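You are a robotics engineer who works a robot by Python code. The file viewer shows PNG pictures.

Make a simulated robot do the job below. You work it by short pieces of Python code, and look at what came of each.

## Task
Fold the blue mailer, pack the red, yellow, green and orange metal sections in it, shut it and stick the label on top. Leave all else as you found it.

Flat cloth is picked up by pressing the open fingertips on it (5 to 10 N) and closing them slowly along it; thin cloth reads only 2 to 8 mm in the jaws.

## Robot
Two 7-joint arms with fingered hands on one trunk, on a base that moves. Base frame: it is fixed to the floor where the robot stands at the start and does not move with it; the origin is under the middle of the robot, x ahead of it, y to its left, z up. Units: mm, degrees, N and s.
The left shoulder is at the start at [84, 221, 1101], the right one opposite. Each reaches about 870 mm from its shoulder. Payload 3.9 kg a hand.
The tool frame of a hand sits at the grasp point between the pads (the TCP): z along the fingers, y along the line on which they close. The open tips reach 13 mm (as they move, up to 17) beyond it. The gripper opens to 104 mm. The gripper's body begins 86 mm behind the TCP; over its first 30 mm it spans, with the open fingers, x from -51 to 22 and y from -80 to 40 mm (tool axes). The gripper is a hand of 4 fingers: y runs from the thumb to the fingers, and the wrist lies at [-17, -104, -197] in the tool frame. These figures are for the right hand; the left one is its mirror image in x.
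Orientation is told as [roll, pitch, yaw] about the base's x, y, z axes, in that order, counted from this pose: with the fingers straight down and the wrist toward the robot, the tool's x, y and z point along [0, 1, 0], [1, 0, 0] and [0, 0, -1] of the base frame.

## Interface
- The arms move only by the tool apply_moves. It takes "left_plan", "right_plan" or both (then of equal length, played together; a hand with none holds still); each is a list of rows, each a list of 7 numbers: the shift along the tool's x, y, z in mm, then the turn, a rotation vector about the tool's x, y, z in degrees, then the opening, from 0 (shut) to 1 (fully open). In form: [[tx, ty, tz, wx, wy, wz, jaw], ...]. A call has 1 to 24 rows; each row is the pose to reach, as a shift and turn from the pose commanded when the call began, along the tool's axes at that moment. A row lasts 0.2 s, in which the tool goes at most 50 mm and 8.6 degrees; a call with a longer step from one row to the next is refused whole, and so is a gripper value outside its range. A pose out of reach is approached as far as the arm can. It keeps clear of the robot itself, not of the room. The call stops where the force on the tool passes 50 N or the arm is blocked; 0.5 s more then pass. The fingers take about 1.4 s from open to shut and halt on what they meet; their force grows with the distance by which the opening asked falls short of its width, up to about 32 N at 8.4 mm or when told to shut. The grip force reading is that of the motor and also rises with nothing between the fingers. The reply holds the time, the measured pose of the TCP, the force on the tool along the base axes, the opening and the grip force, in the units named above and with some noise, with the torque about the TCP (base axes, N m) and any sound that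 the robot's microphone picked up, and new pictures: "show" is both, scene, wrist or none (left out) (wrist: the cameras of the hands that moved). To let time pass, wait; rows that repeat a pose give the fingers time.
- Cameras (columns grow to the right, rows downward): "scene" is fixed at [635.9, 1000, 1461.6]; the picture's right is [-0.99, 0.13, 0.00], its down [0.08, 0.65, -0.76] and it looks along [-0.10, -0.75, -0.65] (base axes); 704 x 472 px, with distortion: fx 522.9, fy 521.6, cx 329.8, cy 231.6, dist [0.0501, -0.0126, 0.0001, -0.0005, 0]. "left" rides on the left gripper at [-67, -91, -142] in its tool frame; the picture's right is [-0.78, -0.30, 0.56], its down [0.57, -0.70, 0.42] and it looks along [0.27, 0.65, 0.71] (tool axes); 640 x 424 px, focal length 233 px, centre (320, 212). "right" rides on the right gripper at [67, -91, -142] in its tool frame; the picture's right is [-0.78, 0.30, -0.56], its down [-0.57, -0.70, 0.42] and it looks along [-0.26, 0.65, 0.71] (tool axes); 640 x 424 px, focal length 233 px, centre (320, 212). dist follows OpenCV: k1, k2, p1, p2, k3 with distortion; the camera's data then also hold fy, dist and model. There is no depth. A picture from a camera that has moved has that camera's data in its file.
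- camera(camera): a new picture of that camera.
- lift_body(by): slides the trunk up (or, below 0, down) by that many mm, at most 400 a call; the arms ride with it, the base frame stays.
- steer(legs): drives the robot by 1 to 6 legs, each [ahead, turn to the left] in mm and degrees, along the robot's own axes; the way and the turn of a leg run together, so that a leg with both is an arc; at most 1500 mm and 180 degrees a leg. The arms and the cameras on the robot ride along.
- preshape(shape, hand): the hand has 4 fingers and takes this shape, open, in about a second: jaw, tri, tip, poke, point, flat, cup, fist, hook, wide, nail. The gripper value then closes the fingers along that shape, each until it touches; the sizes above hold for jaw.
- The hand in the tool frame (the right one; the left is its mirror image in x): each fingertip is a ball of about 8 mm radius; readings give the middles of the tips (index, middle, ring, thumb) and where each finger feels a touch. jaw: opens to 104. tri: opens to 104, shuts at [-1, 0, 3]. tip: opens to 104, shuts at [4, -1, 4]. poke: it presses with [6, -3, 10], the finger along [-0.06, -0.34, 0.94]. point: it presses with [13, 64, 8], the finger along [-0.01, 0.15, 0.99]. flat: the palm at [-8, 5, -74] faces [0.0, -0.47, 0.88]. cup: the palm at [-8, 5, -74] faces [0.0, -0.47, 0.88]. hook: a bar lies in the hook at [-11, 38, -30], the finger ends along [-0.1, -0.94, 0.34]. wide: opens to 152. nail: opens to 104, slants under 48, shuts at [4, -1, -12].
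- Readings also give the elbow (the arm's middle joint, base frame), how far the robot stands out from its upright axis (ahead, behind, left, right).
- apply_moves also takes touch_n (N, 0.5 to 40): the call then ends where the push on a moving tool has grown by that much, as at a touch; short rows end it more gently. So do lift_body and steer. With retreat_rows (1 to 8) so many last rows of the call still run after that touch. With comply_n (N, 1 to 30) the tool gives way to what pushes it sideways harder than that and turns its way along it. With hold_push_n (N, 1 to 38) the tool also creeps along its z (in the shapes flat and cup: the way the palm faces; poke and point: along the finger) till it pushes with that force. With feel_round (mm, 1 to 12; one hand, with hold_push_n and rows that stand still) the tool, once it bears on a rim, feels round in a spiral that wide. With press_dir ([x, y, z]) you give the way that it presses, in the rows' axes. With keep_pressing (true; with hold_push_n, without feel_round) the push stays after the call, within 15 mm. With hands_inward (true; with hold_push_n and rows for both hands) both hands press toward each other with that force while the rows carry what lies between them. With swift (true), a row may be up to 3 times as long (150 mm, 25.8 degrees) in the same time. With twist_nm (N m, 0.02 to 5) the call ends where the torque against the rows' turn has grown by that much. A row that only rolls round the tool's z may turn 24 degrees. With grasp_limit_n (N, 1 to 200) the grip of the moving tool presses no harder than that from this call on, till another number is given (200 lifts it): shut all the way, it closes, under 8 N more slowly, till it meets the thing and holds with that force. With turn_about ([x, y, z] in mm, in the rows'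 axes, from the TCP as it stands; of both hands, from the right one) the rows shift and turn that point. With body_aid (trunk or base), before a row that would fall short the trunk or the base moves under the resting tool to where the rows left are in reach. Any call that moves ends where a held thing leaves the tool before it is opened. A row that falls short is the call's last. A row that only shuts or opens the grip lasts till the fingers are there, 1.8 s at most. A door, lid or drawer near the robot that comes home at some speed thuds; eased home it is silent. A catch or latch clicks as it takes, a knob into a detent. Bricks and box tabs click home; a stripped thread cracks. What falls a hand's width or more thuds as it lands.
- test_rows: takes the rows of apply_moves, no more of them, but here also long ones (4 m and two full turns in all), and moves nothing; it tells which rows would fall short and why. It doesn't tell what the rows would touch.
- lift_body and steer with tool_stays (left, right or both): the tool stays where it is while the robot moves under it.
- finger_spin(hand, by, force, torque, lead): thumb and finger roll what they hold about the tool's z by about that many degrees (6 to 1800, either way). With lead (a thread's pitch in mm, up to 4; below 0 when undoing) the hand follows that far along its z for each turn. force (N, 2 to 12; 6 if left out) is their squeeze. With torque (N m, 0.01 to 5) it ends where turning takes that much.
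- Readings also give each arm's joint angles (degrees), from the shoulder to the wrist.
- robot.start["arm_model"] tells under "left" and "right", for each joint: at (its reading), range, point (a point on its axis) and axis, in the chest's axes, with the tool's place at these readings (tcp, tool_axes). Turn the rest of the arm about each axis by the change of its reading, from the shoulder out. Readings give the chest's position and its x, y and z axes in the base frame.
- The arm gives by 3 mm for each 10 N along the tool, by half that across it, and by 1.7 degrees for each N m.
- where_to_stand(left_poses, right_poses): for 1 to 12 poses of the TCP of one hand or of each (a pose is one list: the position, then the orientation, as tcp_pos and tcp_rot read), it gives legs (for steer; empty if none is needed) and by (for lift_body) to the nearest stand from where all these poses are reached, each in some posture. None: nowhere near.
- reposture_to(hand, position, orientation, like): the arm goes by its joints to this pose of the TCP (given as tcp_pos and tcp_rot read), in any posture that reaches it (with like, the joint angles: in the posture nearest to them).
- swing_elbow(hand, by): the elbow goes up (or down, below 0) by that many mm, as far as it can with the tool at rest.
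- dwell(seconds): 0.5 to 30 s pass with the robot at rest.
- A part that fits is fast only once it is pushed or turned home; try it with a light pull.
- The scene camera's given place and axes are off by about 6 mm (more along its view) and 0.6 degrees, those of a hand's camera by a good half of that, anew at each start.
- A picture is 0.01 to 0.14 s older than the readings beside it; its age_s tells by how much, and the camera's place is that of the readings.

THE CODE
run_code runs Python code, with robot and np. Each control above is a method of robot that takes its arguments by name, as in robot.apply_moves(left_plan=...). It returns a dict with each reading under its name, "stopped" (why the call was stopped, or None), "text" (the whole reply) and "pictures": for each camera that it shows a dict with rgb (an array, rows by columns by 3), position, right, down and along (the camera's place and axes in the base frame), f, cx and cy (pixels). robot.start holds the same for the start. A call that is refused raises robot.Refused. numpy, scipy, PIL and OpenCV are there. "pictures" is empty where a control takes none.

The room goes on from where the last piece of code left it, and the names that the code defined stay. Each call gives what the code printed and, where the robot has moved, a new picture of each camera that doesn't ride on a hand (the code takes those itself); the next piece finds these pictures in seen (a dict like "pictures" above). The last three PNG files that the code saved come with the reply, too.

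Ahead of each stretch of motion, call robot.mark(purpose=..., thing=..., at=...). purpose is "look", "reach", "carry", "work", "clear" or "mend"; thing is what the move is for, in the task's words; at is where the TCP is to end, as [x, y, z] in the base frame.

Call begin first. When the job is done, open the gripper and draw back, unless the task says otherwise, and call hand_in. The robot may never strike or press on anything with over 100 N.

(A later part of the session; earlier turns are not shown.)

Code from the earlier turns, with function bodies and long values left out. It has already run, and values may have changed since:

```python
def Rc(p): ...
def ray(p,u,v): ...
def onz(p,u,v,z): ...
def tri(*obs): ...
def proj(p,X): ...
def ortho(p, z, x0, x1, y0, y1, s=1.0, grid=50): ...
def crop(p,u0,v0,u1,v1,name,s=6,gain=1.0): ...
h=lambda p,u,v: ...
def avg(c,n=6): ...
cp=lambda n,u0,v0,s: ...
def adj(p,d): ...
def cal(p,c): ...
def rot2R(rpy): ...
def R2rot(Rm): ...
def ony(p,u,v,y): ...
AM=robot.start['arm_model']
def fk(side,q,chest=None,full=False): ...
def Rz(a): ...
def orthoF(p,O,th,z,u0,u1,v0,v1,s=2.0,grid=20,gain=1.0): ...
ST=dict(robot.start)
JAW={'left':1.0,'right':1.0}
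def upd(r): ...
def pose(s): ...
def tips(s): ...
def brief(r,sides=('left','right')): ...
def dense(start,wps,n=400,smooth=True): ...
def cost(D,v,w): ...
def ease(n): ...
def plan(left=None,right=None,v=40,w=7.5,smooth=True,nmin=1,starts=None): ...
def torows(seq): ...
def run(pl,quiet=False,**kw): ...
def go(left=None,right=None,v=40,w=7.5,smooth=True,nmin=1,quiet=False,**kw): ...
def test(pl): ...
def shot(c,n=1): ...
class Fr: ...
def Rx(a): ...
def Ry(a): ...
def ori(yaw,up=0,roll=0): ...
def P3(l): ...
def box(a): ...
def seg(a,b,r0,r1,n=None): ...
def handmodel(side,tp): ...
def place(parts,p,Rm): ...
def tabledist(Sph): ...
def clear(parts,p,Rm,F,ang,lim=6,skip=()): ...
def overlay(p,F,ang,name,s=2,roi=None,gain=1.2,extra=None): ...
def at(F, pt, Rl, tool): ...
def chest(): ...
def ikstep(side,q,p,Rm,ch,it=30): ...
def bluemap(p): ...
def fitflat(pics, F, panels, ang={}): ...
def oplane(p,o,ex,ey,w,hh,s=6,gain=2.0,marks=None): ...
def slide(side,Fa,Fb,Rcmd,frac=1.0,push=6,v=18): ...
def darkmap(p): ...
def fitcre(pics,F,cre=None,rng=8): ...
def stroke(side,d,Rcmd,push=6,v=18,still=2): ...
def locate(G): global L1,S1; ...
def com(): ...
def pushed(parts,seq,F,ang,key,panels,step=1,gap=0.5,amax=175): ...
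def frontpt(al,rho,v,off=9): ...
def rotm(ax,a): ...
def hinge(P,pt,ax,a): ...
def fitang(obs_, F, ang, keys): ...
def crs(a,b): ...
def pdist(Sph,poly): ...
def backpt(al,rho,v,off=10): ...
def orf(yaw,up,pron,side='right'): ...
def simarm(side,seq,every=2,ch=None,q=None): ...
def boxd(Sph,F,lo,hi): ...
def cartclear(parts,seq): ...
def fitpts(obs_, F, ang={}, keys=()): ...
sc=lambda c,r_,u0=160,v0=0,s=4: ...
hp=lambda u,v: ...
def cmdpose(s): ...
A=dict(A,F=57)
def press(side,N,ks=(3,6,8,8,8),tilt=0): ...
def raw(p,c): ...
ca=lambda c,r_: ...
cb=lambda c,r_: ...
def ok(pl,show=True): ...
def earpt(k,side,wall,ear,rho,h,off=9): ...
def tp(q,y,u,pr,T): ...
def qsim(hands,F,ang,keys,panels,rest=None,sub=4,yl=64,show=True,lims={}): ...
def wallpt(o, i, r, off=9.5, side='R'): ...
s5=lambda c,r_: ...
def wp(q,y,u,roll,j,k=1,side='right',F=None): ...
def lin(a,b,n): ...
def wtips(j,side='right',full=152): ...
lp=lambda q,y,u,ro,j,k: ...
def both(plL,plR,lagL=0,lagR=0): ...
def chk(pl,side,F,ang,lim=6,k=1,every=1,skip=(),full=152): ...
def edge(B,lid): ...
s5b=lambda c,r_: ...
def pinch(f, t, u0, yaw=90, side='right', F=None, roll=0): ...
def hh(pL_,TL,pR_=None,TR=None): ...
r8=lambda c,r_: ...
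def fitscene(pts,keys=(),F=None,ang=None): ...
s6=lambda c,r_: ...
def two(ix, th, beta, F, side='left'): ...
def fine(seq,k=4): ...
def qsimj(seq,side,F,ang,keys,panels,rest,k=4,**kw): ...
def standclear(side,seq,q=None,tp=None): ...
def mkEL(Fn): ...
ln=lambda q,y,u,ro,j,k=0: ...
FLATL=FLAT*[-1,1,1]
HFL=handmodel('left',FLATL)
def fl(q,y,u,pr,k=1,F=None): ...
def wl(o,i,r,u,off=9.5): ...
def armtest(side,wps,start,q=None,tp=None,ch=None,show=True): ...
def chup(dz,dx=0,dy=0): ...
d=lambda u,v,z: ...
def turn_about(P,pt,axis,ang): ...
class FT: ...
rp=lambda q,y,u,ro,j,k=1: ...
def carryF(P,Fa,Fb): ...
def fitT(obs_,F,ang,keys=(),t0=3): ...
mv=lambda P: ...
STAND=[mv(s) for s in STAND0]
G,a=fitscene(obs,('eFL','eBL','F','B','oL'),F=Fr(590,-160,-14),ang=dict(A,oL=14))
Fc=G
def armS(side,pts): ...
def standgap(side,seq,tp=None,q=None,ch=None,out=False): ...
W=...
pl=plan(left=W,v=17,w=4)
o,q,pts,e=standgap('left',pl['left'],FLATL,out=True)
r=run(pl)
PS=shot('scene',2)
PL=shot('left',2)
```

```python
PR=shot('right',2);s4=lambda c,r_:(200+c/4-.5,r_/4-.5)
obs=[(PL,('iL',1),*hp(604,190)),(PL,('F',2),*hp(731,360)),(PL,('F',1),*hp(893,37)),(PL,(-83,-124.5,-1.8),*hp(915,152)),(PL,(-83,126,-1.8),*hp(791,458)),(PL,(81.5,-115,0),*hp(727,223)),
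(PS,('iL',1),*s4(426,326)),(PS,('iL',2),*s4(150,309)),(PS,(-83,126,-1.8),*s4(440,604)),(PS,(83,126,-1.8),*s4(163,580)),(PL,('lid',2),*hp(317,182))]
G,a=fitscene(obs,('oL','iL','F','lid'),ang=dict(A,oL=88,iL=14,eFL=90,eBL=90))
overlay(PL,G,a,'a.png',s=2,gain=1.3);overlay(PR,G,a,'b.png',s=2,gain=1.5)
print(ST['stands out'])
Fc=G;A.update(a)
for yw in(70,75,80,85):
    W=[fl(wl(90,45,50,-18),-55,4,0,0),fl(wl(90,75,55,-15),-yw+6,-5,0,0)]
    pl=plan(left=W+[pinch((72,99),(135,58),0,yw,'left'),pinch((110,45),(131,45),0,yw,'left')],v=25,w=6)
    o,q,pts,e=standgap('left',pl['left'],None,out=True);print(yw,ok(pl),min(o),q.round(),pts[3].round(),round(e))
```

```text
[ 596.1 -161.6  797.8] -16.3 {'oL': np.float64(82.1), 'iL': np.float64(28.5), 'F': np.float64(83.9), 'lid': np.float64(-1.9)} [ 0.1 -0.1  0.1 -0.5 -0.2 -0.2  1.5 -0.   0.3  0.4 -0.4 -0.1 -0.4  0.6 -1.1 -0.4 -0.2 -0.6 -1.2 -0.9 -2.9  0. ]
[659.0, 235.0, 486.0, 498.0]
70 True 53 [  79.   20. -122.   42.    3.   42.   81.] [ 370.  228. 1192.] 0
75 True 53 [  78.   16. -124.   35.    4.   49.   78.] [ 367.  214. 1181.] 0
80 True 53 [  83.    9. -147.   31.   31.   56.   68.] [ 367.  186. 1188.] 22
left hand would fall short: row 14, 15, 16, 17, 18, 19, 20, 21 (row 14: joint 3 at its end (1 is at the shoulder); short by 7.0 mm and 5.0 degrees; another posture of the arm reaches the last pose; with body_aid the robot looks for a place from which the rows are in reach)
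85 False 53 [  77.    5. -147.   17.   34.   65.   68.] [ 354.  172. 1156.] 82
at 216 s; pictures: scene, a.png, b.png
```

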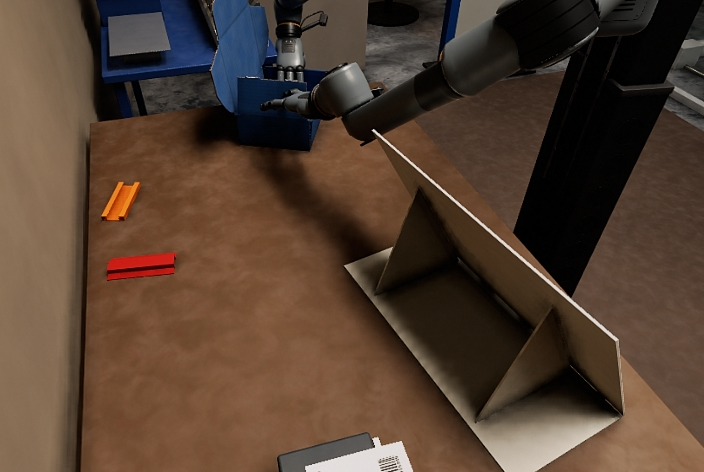

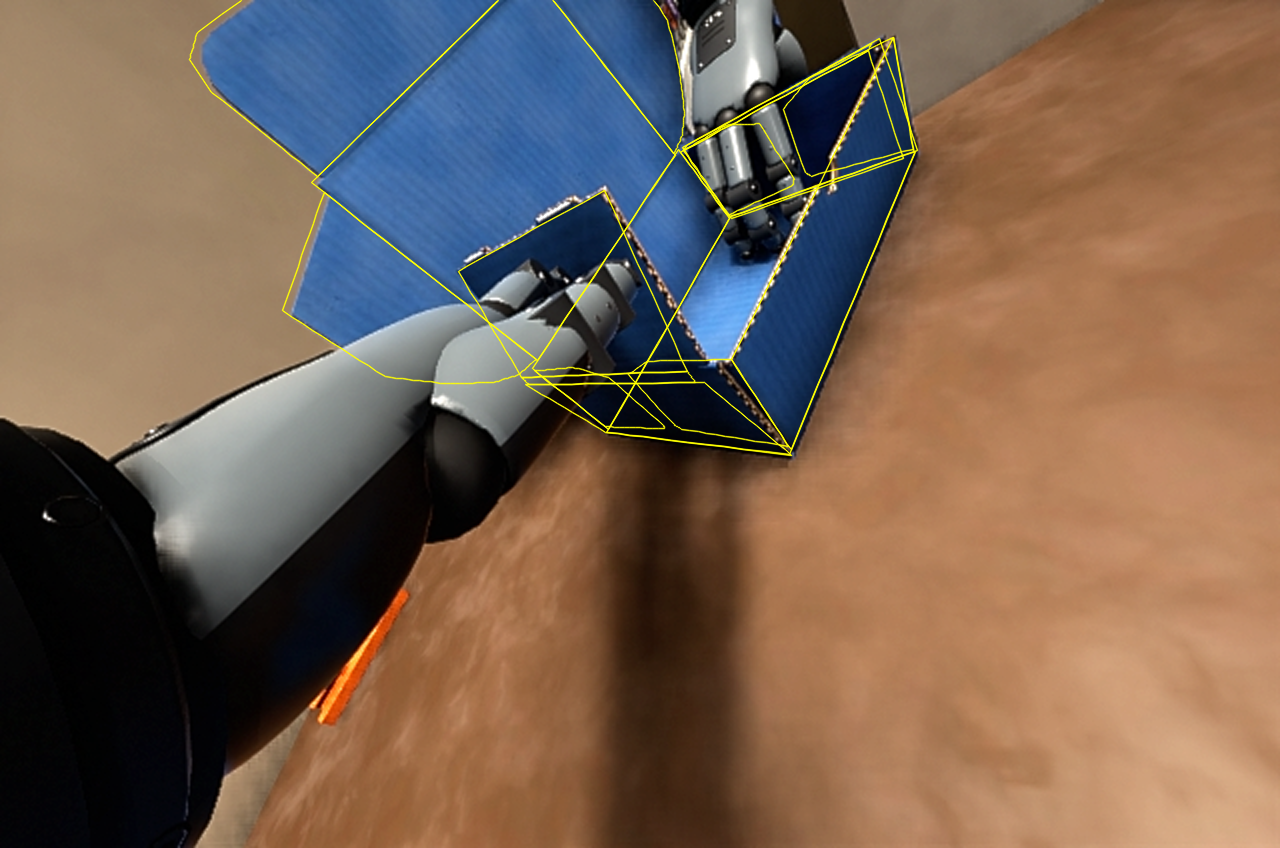

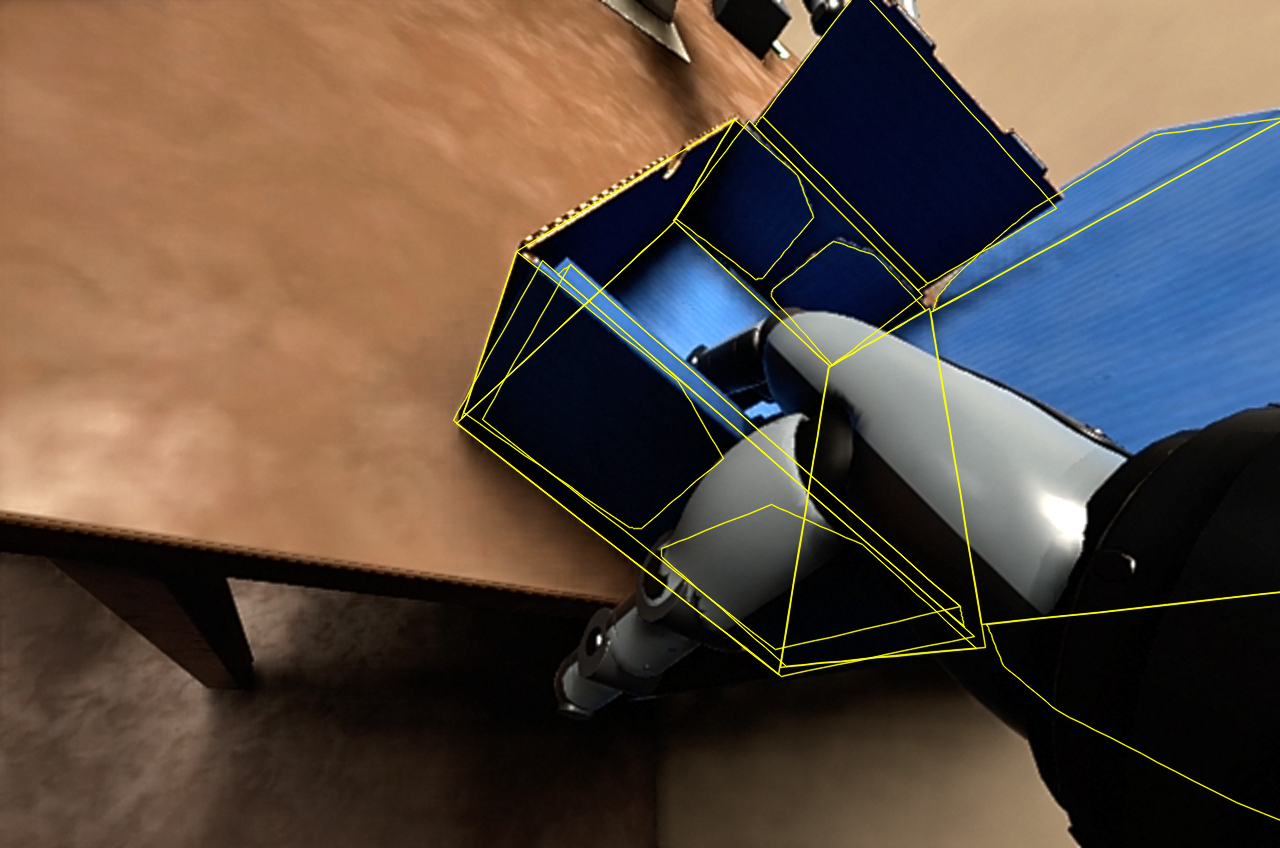

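```python
for i_,r_ in((28,38),(45,48),(60,52),(75,55),(80,35),(80,45),(100,45),(120,44),(140,42),(160,40),(180,36)): print(i_,r_,wallpt(90,i_,r_,9.5,'L').round(1))
W=[fl(wl(90,40,44,-18),-53,6,0,0),fl(wl(90,58,50,4),-63,-1,0,1),fl(wl(90,78,54,8),-70,-8,0,1)]
pl=plan(left=W,v=14,w=4)
o,q,pts,e=standgap('left',pl['left'],FLATL,out=True);print(o,q.round(),pts[3].round(),e)
assert min(o)>40
for i,(p,Rm,j) in enumerate(pl['left']): print(i,Fc.l(p+FLATL@Rm.T)[[0,1,3]].round().tolist(),clear(HFL,p,Rm,Fc,A,8,skip=('iL',)))
print(hh(W[-1],FLATL))
assert ok(pl)
robot.mark(purpose='work',thing='blue mailer: left inner wall',at=W[-1][0].round().tolist())
r=run(pl);print(Fc.l(tips('left')).round(1),r['right_ft_force']);assert not r['stopped']
PS=shot('scene',2);PL=shot('left',2);PR=shot('right',2)
overlay(PS,Fc,dict(A,oL=90,iL=75),'a.png',s=4,roi=(200,0,520,200),gain=1.3)
overlay(PL,Fc,dict(A,oL=90,iL=75),'b.png',s=2,gain=1.3);overlay(PR,Fc,dict(A,oL=90,iL=75),'c.png',s=2,gain=1.5)
```

```text
28 38 [  0.  113.4 122.8]
45 48 [  0.   94.6 125.1]
60 52 [  0.   80.7 118.3]
75 55 [  0.   69.6 107. ]
80 35 [ 0.  87.2 98.8]
80 45 [  0.   77.3 100.5]
100 45 [ 0.  73.2 84. ]
120 44 [ 0.  75.6 67.7]
140 42 [ 0.  83.6 54.3]
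160 40 [ 0.  95.  44.9]
180 36 [  0. 108.  42.]
[53, 55, 62, 73, 85, 99, 113, 126, 139, 152, 162, 166] [  96.   30. -132.   64.   -5.   38.   93.] [ 375.  256. 1290.] 0.19754782013971184
0 [[-35.0, 128.0, 121.0], [-8.0, 142.0, 118.0], [-83.0, 141.0, 134.0]] 
1 [[-32.0, 125.0, 121.0], [-5.0, 139.0, 118.0], [-80.0, 139.0, 135.0]] 
2 [[-26.0, 119.0, 122.0], [2.0, 131.0, 119.0], [-73.0, 134.0, 137.0]] 
3 [[-20.0, 111.0, 123.0], [8.0, 121.0, 119.0], [-66.0, 128.0, 139.0]] 
4 [[-18.0, 103.0, 124.0], [11.0, 112.0, 120.0], [-62.0, 122.0, 142.0]] 
5 [[-19.0, 95.0, 125.0], [10.0, 103.0, 120.0], [-62.0, 117.0, 144.0]] 
6 [[-22.0, 89.0, 126.0], [8.0, 95.0, 121.0], [-63.0, 111.0, 147.0]] 
7 [[-24.0, 82.0, 125.0], [5.0, 87.0, 120.0], [-64.0, 107.0, 148.0]] 
8 [[-26.0, 77.0, 122.0], [4.0, 80.0, 116.0], [-64.0, 102.0, 146.0]] 
9 [[-25.0, 72.0, 117.0], [5.0, 75.0, 111.0], [-61.0, 98.0, 143.0]] 
10 [[-23.0, 69.0, 113.0], [7.0, 71.0, 106.0], [-57.0, 96.0, 140.0]] 
11 [[-22.0, 68.0, 111.0], [8.0, 69.0, 104.0], [-56.0, 95.0, 138.0]] 
[(111, 'middle', 'middle'), (114, 'index', 'middle'), (122, 'middle', 'ring')]
t 218.9 stopped: None
  left [605.2, 8.1, 899.4] [0.2, 7.7, -86.2] F [-0.8, 1.2, 0.3] M [-0.14, 0.01, 0.03] w 0.0 gf 0.1 elb [378.1, 254.7, 1287.4] q [95.4, 30.2, -131.1, 63.5, -5.8, 37.8, 93.4]
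  * left_touch : [None, [10.2, 112.8, -20.7], None, None]
  * right_still pressing with : 22
  * right_touch : [None, [-16.2, 63.0, 11.8], None, None]
  * left joints allow a turn about the tool's z of : [40.0, -40.0]
[[-21.3  68.5 112.9]
 [ 10.2  63.1 113.2]
 [ 31.6  85.6 112.8]
 [-56.   92.7 141. ]] [1.0, 0.7, 21.7]
at 219 s; pictures: scene, a.png, b.png, c.png
```

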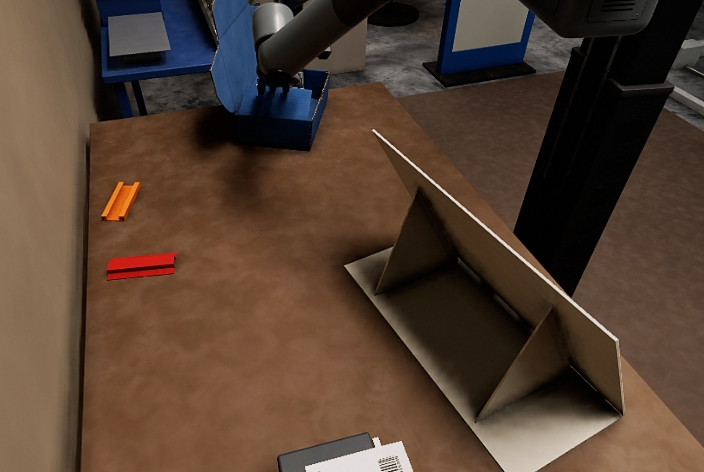

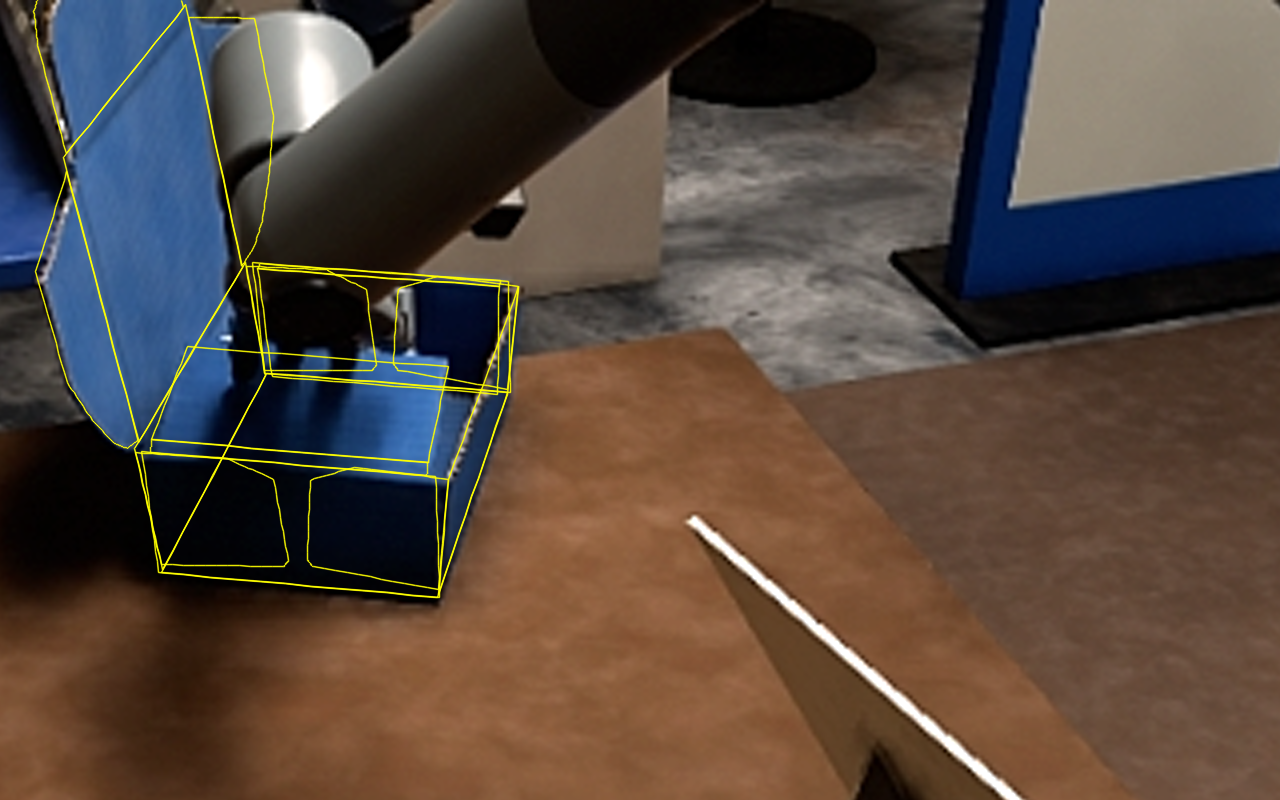

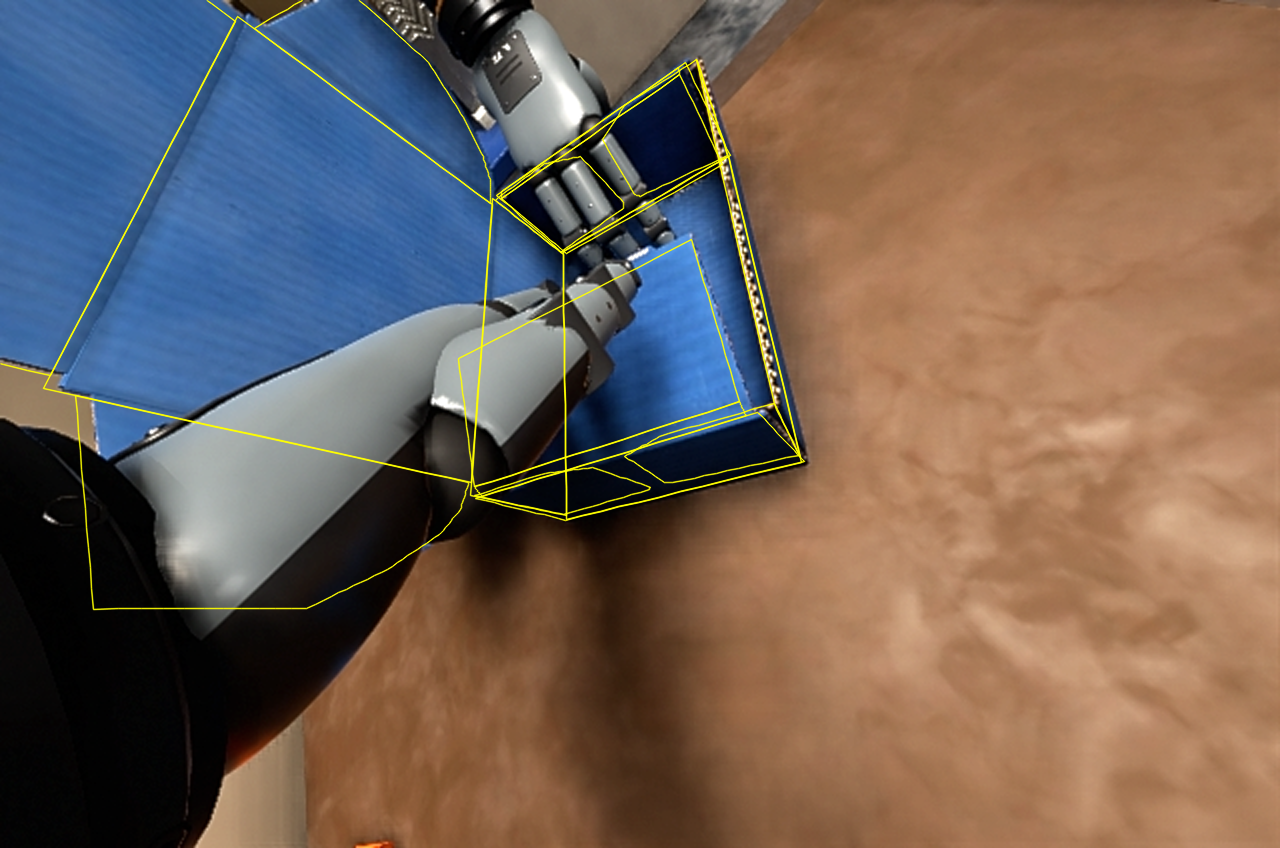

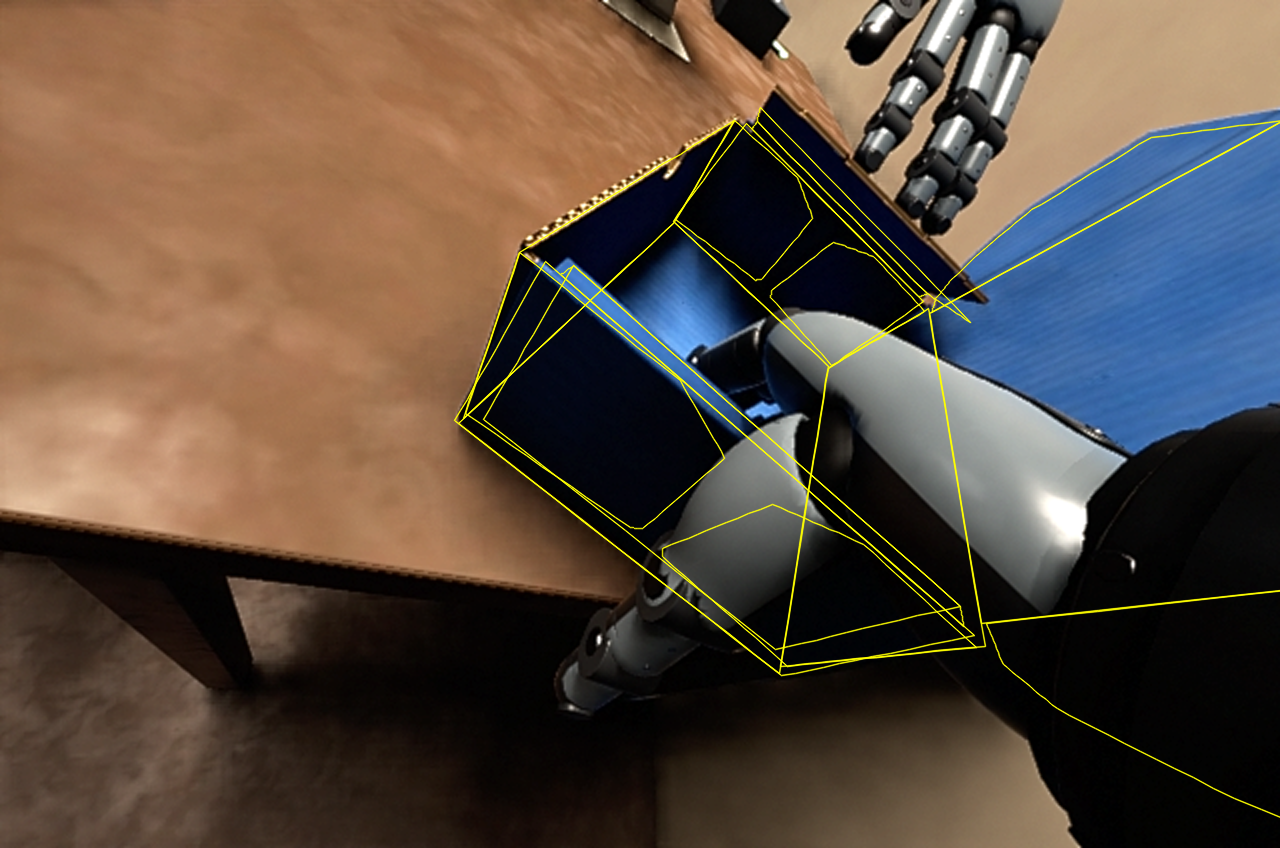

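```python
robot.mark(purpose='work',thing='blue mailer: left inner wall',at=pinch((80,100),(137,58),0,75,'left')[0].round().tolist())
r=upd(robot.preshape(shape='wide',hand='left'));brief(r,['left']);JAW['left']=1.0;print(Fc.l(tips('left')).round(1))
W=[lp((8,84,99),-72,5,0,.85,1),lp((8,83,99),-74,19,0,.62,1),pinch((81,99),(139,57),-2,75,'left')]
pl=plan(left=W,v=8,w=3.3);print([round(s[2],2) for s in pl['left']])
chk(pl,'left',Fc,dict(A,oL=89,iL=80),lim=3,every=2)
o,q,pts,e=standgap('left',pl['left'],None,out=True);print(o,q.round(),pts[3].round(),e)
assert min(o)>40 and ok(pl)
```

```text
t 220.2 stopped: None
  left [605.1, 7.8, 899.7] [-0.1, 7.8, -86.6] F [0.7, -0.5, 1.7] M [-0.22, -0.05, 0.04] w 143.7 gf 0.0 elb [377.4, 256.0, 1285.8] q [95.3, 29.9, -131.1, 63.0, -5.7, 38.5, 93.2]
  * left_touch : [None, [7.5, 92.8, -6.8], None, None]
  * right_still pressing with : 22
  * right_touch : [None, [-16.3, 62.4, 11.4], None, None]
[[-24.6  80.2 104.8]
 [  1.9  84.6 103.6]
 [ 25.5  96.1 106.4]
 [-71.5 234.5 120.4]]
[1.0, 0.99, 0.96, 0.92, 0.88, 0.85, 0.79, 0.74, 0.69, 0.64, 0.59, 0.55, 0.5, 0.46, 0.41, 0.38, 0.37]
0 j1.00 [  0.  89. 103.] [-66. 242. 128.] 
2 j0.96 [  3.  88. 102.] [-61. 236. 116.] index-iL:3
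4 j0.88 [ 7. 85. 99.] [-51. 224.  96.] index-iL:0 middle-iL:1
6 j0.79 [ 8. 84. 99.] [-44. 210.  80.] index-iL:-1 middle-iL:-0
8 j0.69 [ 8. 83. 98.] [-37. 192.  69.] index-iL:-2 middle-iL:-1
10 j0.59 [  8.  83. 100.] [-30. 176.  63.] index-iL:0 middle-iL:0
12 j0.50 [ 11.  83. 100.] [-22. 160.  59.] index-iL:1 middle-iL:1
14 j0.41 [ 14.  84. 100.] [-14. 146.  57.] index-iL:0 middle-iL:1
16 j0.37 [16. 85. 99.] [-10. 138.  57.] index-iL:-0 middle-iL:0
[166, 162, 153, 141, 130, 120, 110, 101, 93, 86, 81, 76, 74, 75, 78, 83, 86] [  64.   17. -105.   28.   18.   65.   56.] [ 343.  235. 1122.] 0.13841210171661586
at 220 s; pictures: scene
```

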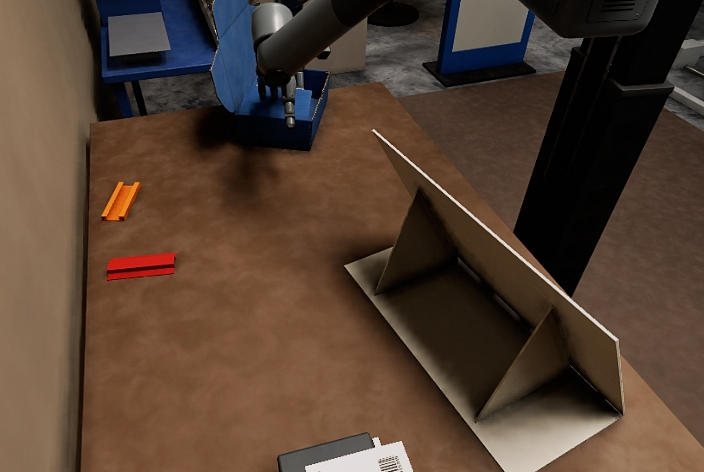

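```python
W=[lp((5,84,99),-72,5,0,.85,1),lp((6,82,98),-74,18,0,.62,1),pinch((79,97),(139,60),-6,75,'left')]
pl=plan(left=W,v=8,w=3.3)
o,q,pts,e=standgap('left',pl['left'],None,out=True);assert min(o)>40 and ok(pl)
r=run(pl);print(Fc.l(tips('left')).round(1),r['right_ft_force'])
PS=shot('scene',2);PL=shot('left',2);PR=shot('right',2)
overlay(PS,Fc,dict(A,oL=90,iL=83),'a.png',s=4,roi=(200,0,520,200),gain=1.3)
overlay(PL,Fc,dict(A,oL=90,iL=83),'b.png',s=2,gain=1.3);overlay(PR,Fc,dict(A,oL=90,iL=83),'c.png',s=2,gain=1.5)
```

```text
t 223.9 stopped: None
  left [620.7, -52.3, 879.5] [0.3, -32.7, -91.2] F [-0.3, 1.9, 0.7] M [-0.07, 0.02, -0.05] w 51.9 gf 0.0 elb [347.1, 251.6, 1137.8] q [65.9, 22.1, -104.4, 36.9, 13.0, 58.5, 57.4]
  * left_touch : [[-13.5, 36.0, 13.3], None, None, [-1.7, -26.5, 7.2]]
  * right_still pressing with : 22
  * right_touch : [None, [-16.2, 61.7, 11.3], None, None]
  * left joints allow a turn about the tool's z of : [10.0, -200.0]
[[ -8.7  79.5  96.5]
 [ 11.5  84.   98.6]
 [ 31.4  92.2 100.8]
 [-13.4 134.9  63.3]] [1.4, 0.5, 21.3]
at 224 s; pictures: scene, a.png, b.png, c.png
```

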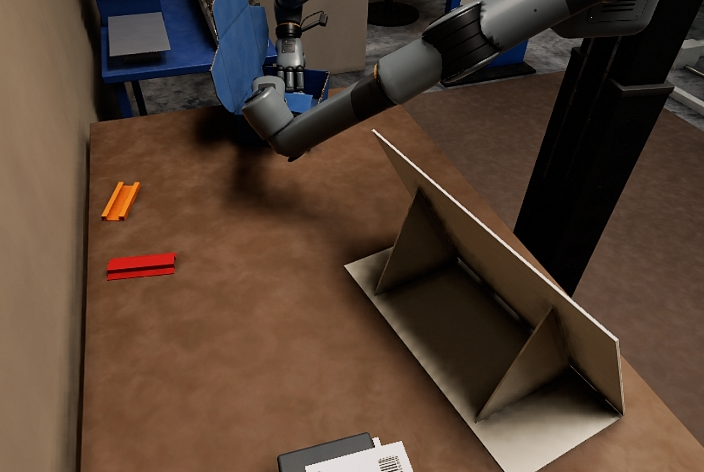

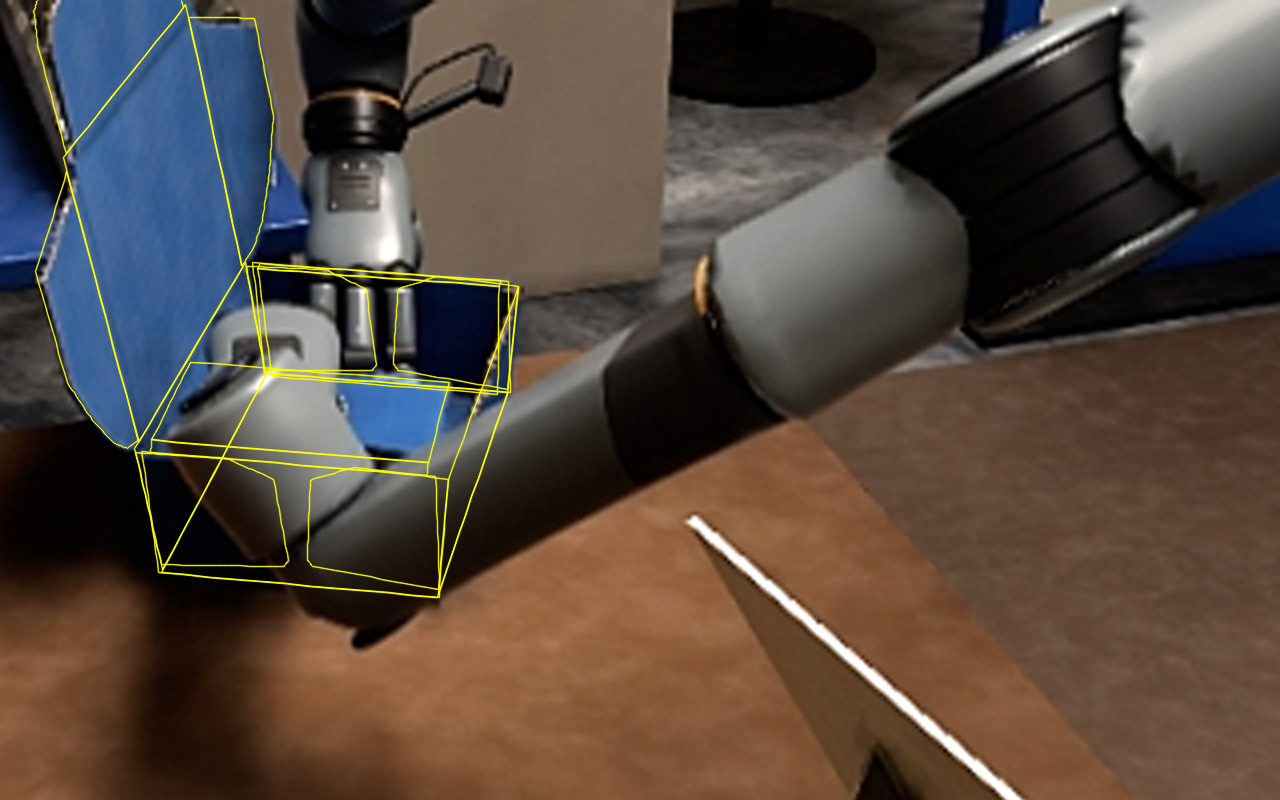

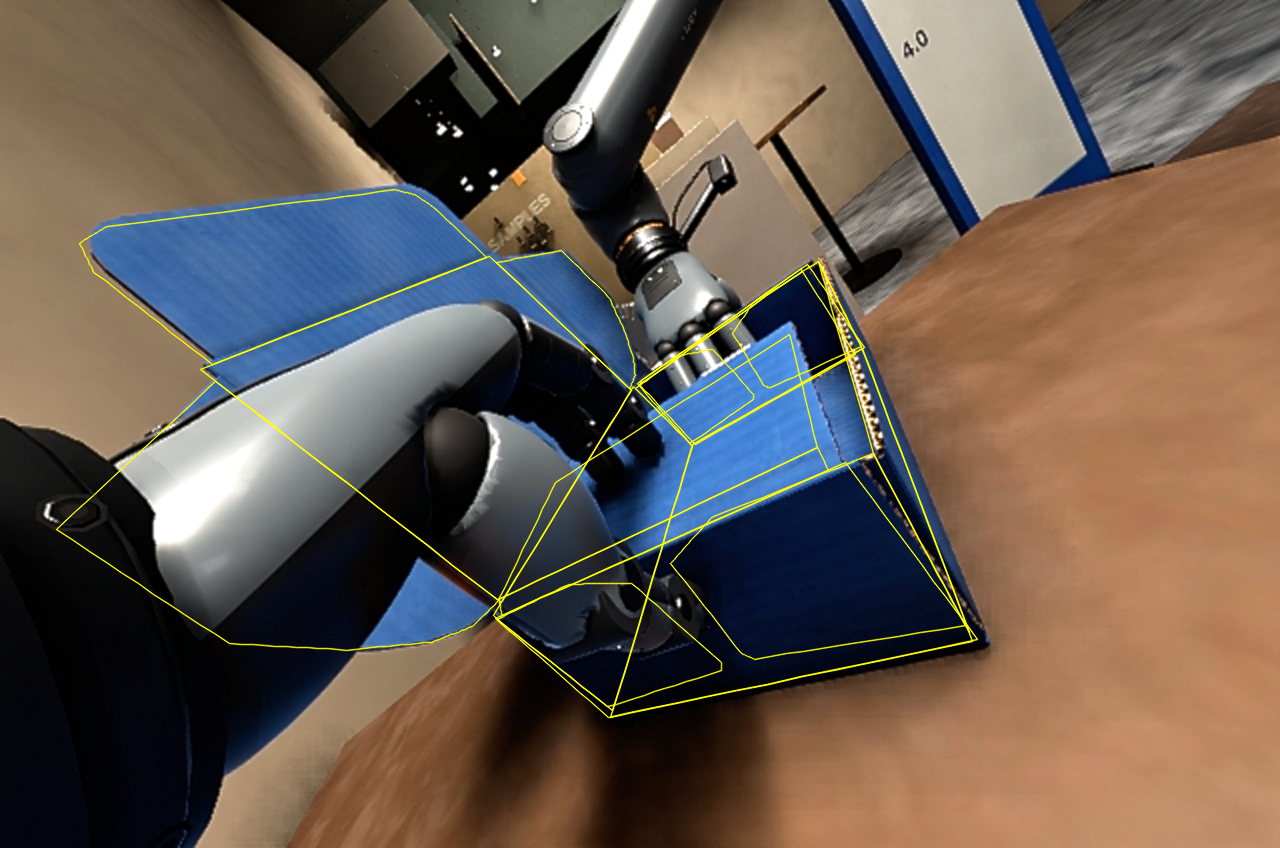

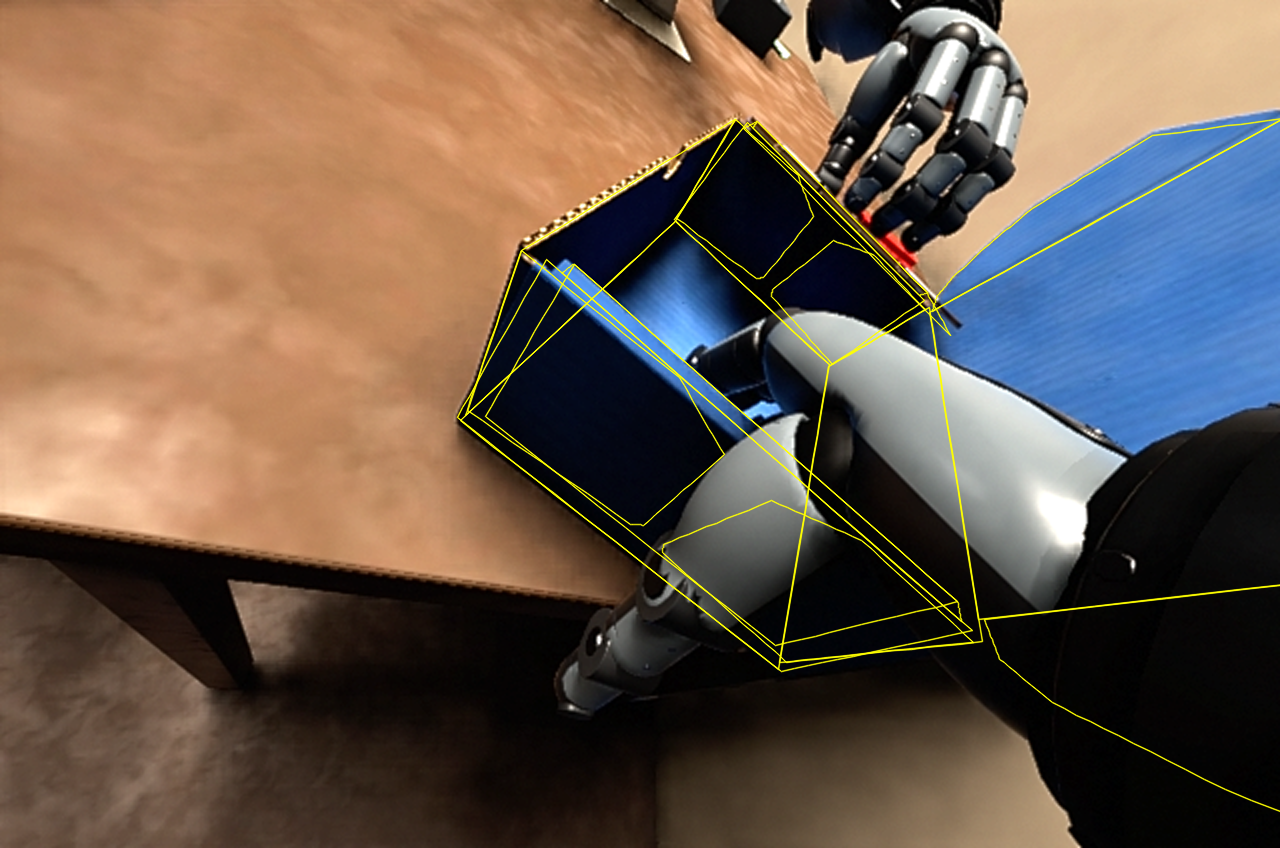

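```python
pts_=[((72,84),(136,58)),((70,66),(135,52)),((76,50),(134,45)),((87,38),(133.5,38)),((95,34),(133,34))]
W=[pinch(f,t,-5,76,'left') for f,t in pts_]
pl=plan(left=W,v=5,w=2.6,starts={'left':pinch((79,97),(139,60),-6,75,'left')});print([round(s[2],2) for s in pl['left']])
chk(pl,'left',Fc,dict(A,oL=89,iL=80),lim=3,every=3,skip=('iL',))
o,q,pts,e=standgap('left',pl['left'],None,out=True);print(min(o),q.round(),e);assert min(o)>40 and ok(pl)
robot.mark(purpose='work',thing='blue mailer: left inner wall',at=W[-1][0].round().tolist())
r=run(pl);print(Fc.l(tips('left')).round(1),r['right_ft_force'])
PS=shot('scene',2);PL=shot('left',2);PR=shot('right',2)
overlay(PS,Fc,dict(A,oL=90,iL=165),'a.png',s=4,roi=(200,0,520,200),gain=1.3)
overlay(PL,Fc,dict(A,oL=90,iL=165),'b.png',s=2,gain=1.3);overlay(PR,Fc,dict(A,oL=90,iL=165),'c.png',s=2,gain=1.8)
```

```text
[np.float64(0.36), 0.36, 0.36, 0.35, 0.35, 0.35, 0.34, 0.34, 0.34, 0.33, 0.31, 0.29, 0.26, 0.23, 0.2, 0.16, 0.14]
0 j0.36 [13. 83. 97.] [-14. 138.  60.] 
3 j0.35 [13. 78. 90.] [-13. 136.  59.] thumb-oL:2
6 j0.34 [14. 75. 79.] [-13. 135.  57.] thumb-oL:1
9 j0.33 [14. 74. 65.] [-13. 134.  52.] thumb-oL:-0
12 j0.26 [13. 81. 48.] [-12. 133.  44.] thumb-eFL:3 thumb-oL:-1
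15 j0.16 [11. 96. 35.] [-10. 132.  35.] thumb-eFL:2 thumb-oL:-1
16 j0.14 [11. 98. 34.] [-10. 132.  34.] thumb-eFL:2 thumb-oL:-1
80 [  78.   14. -124.   33.    1.   49.   79.] 0.19917330320357687
t 228.0 stopped: None
  left [623.5, -47.4, 834.5] [0.3, -2.2, -92.1] F [1.7, 0.5, 2.1] M [0.05, 0.01, -0.06] w 31.7 gf 11.9 elb [366.3, 204.1, 1169.3] q [76.7, 13.6, -123.7, 31.1, 0.3, 49.8, 79.0]
  * left_touch : [[-7.4, 11.8, 5.0], None, [33.3, 21.5, 2.4], [-1.6, -14.7, 1.7]]
  * right_still pressing with : 22
  * right_touch : [None, [-15.6, 62.5, 11.8], None, None]
  * left joints allow a turn about the tool's z of : [0.0, -150.0]
[[ -9.   97.9  34.2]
 [ 11.2  97.   34.7]
 [ 31.6  99.5  37.8]
 [-10.4 137.2  33.8]] [0.8, 0.3, 20.9]
at 228 s; pictures: scene, a.png, b.png, c.png
```

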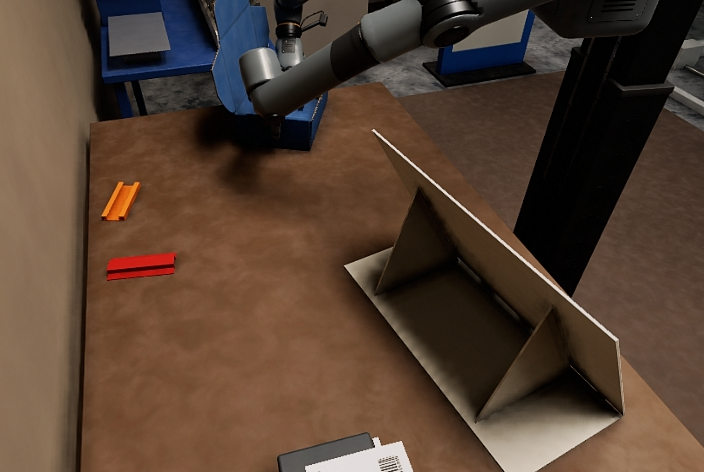

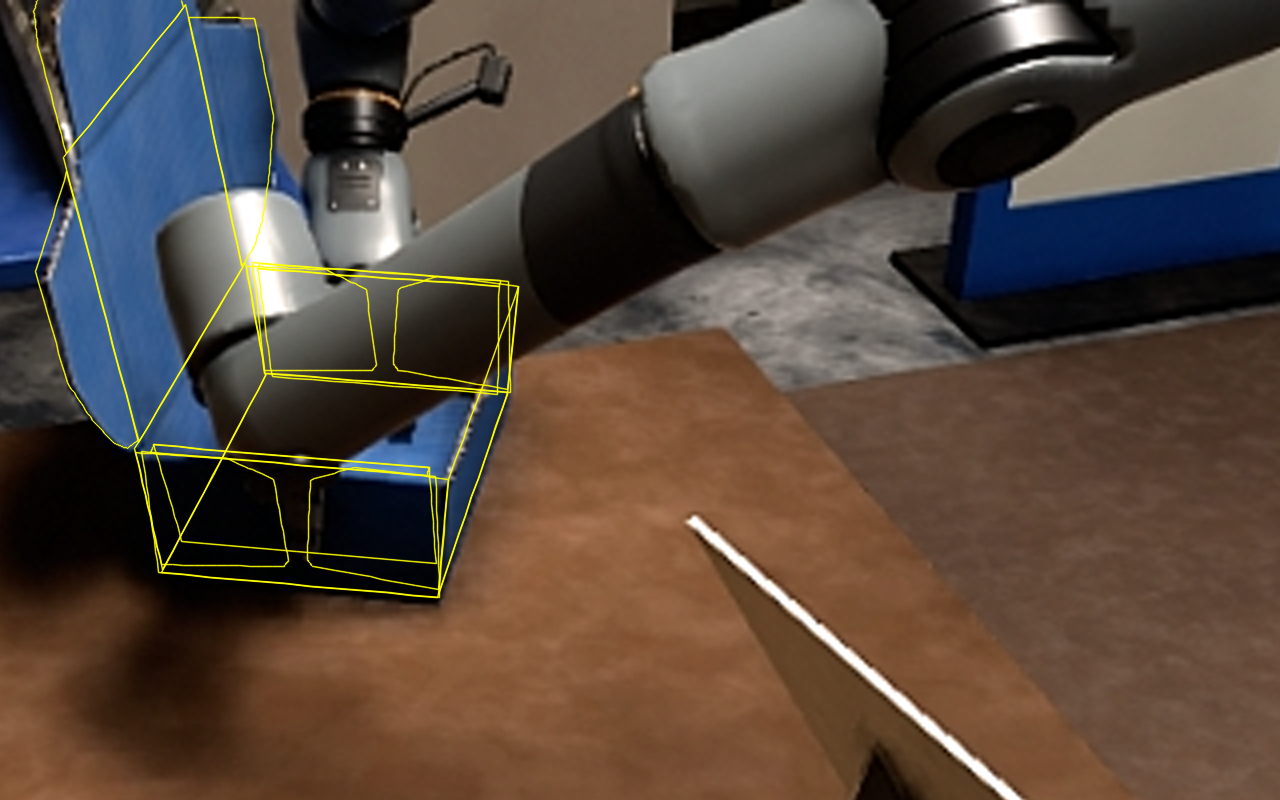

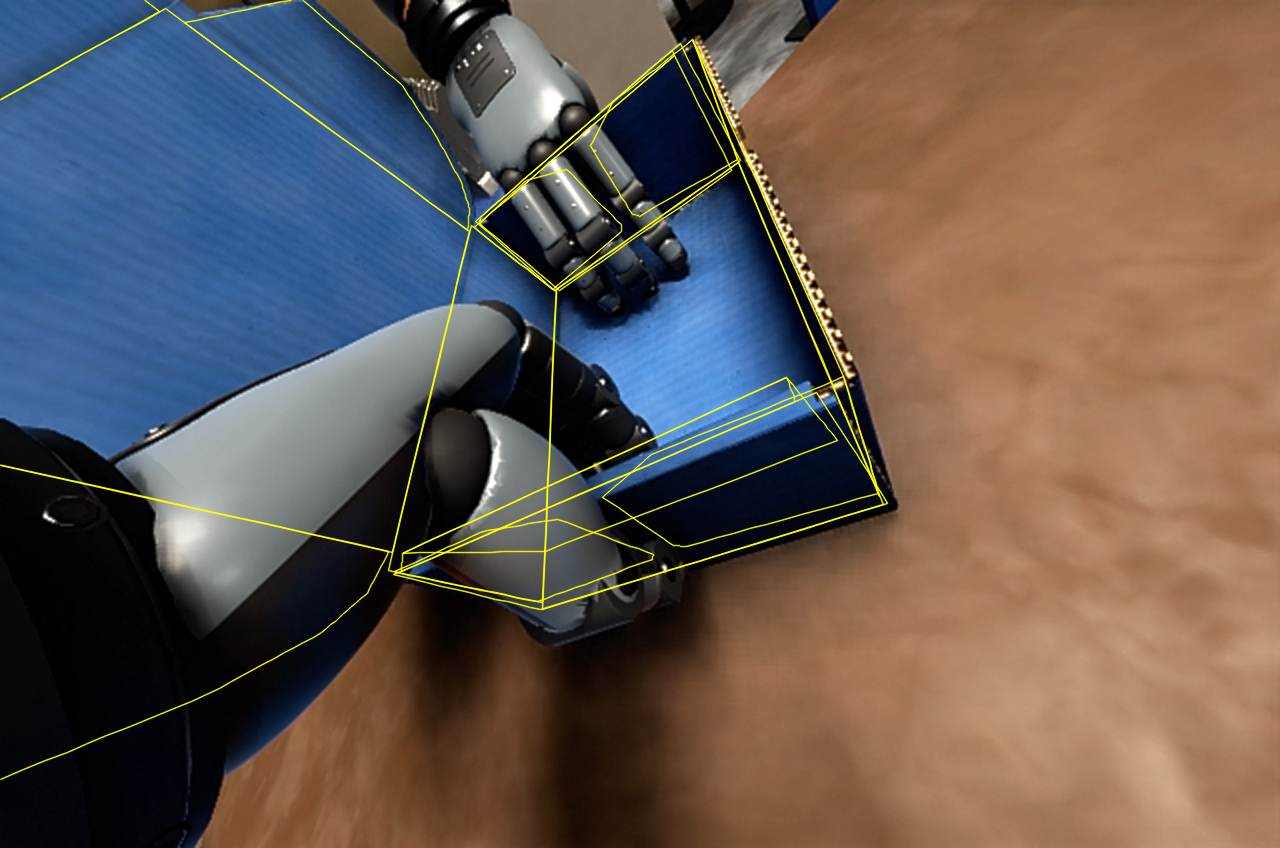

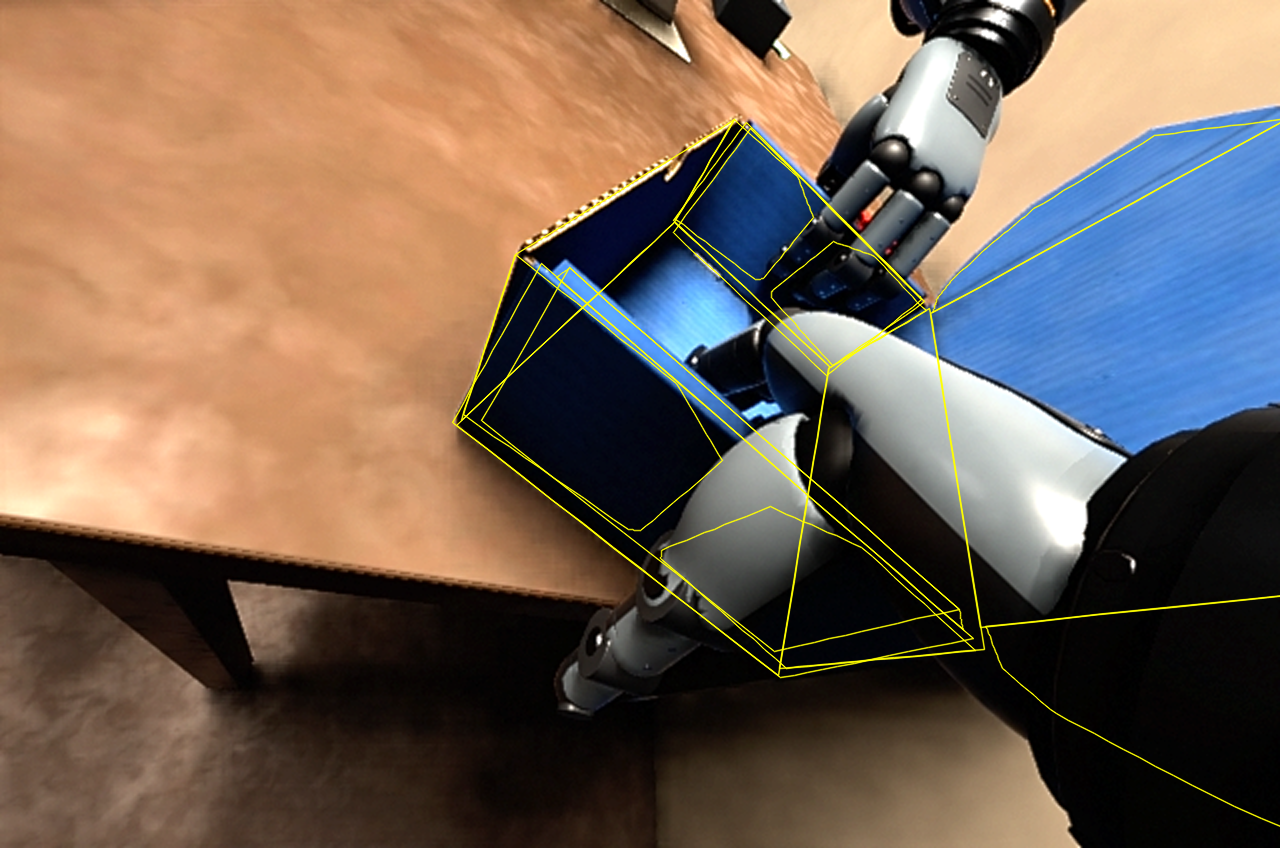

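```python
w0=W[-1];w1=(*pinch((111,30),(133,30),-5,77,'left')[:2],0.0)
pl=plan(left=[w1],v=1.6,w=1,starts={'left':w0});pl['left']+=[w1]*2;print([round(s[2],2) for s in pl['left']]);assert ok(pl)
r=run(pl);print(Fc.l(tips('left')).round(1),r['right_ft_force']);cmdL=w1
PL=shot('left',2);PR=shot('right',3)
overlay(PL,Fc,None,'b.png',s=4,roi=(250,130,500,330),gain=1.3);overlay(PR,Fc,None,'c.png',s=6,roi=(310,40,490,200),gain=2.2)
```

```text
[np.float64(0.14), 0.13, 0.11, 0.08, 0.06, 0.04, 0.01, 0.0, 0.0, 0.0]
t 230.8 stopped: None
  left [625.7, -40.0, 832.4] [0.3, -4.4, -93.1] F [-0.9, 3.7, 5.5] M [-0.02, -0.01, -0.1] w 12.5 gf 32.0 elb [364.3, 206.0, 1159.4] q [74.8, 13.8, -122.6, 28.9, 1.5, 52.2, 75.7]
  * left_mean force : [-0.52, 3.65, 5.02]
  * left_touch : [[-5.9, 4.2, 1.9], [12.1, 7.6, 2.5], [31.7, 13.8, -0.9], [-0.7, -4.7, 1.6]]
  * right_mean force : [1.68, -0.92, 21.71]
  * right_still pressing with : 22
  * right_touch : [None, [-16.1, 61.7, 11.6], None, None]
  * left joints allow a turn about the tool's z of : [0.0, -160.0]
[[-12.  115.1  33.4]
 [  7.9 113.   34.5]
 [ 28.7 113.7  36.6]
 [ -8.2 134.7  32.8]] [1.1, -0.5, 22.5]
at 231 s; pictures: scene, b.png, c.png
```

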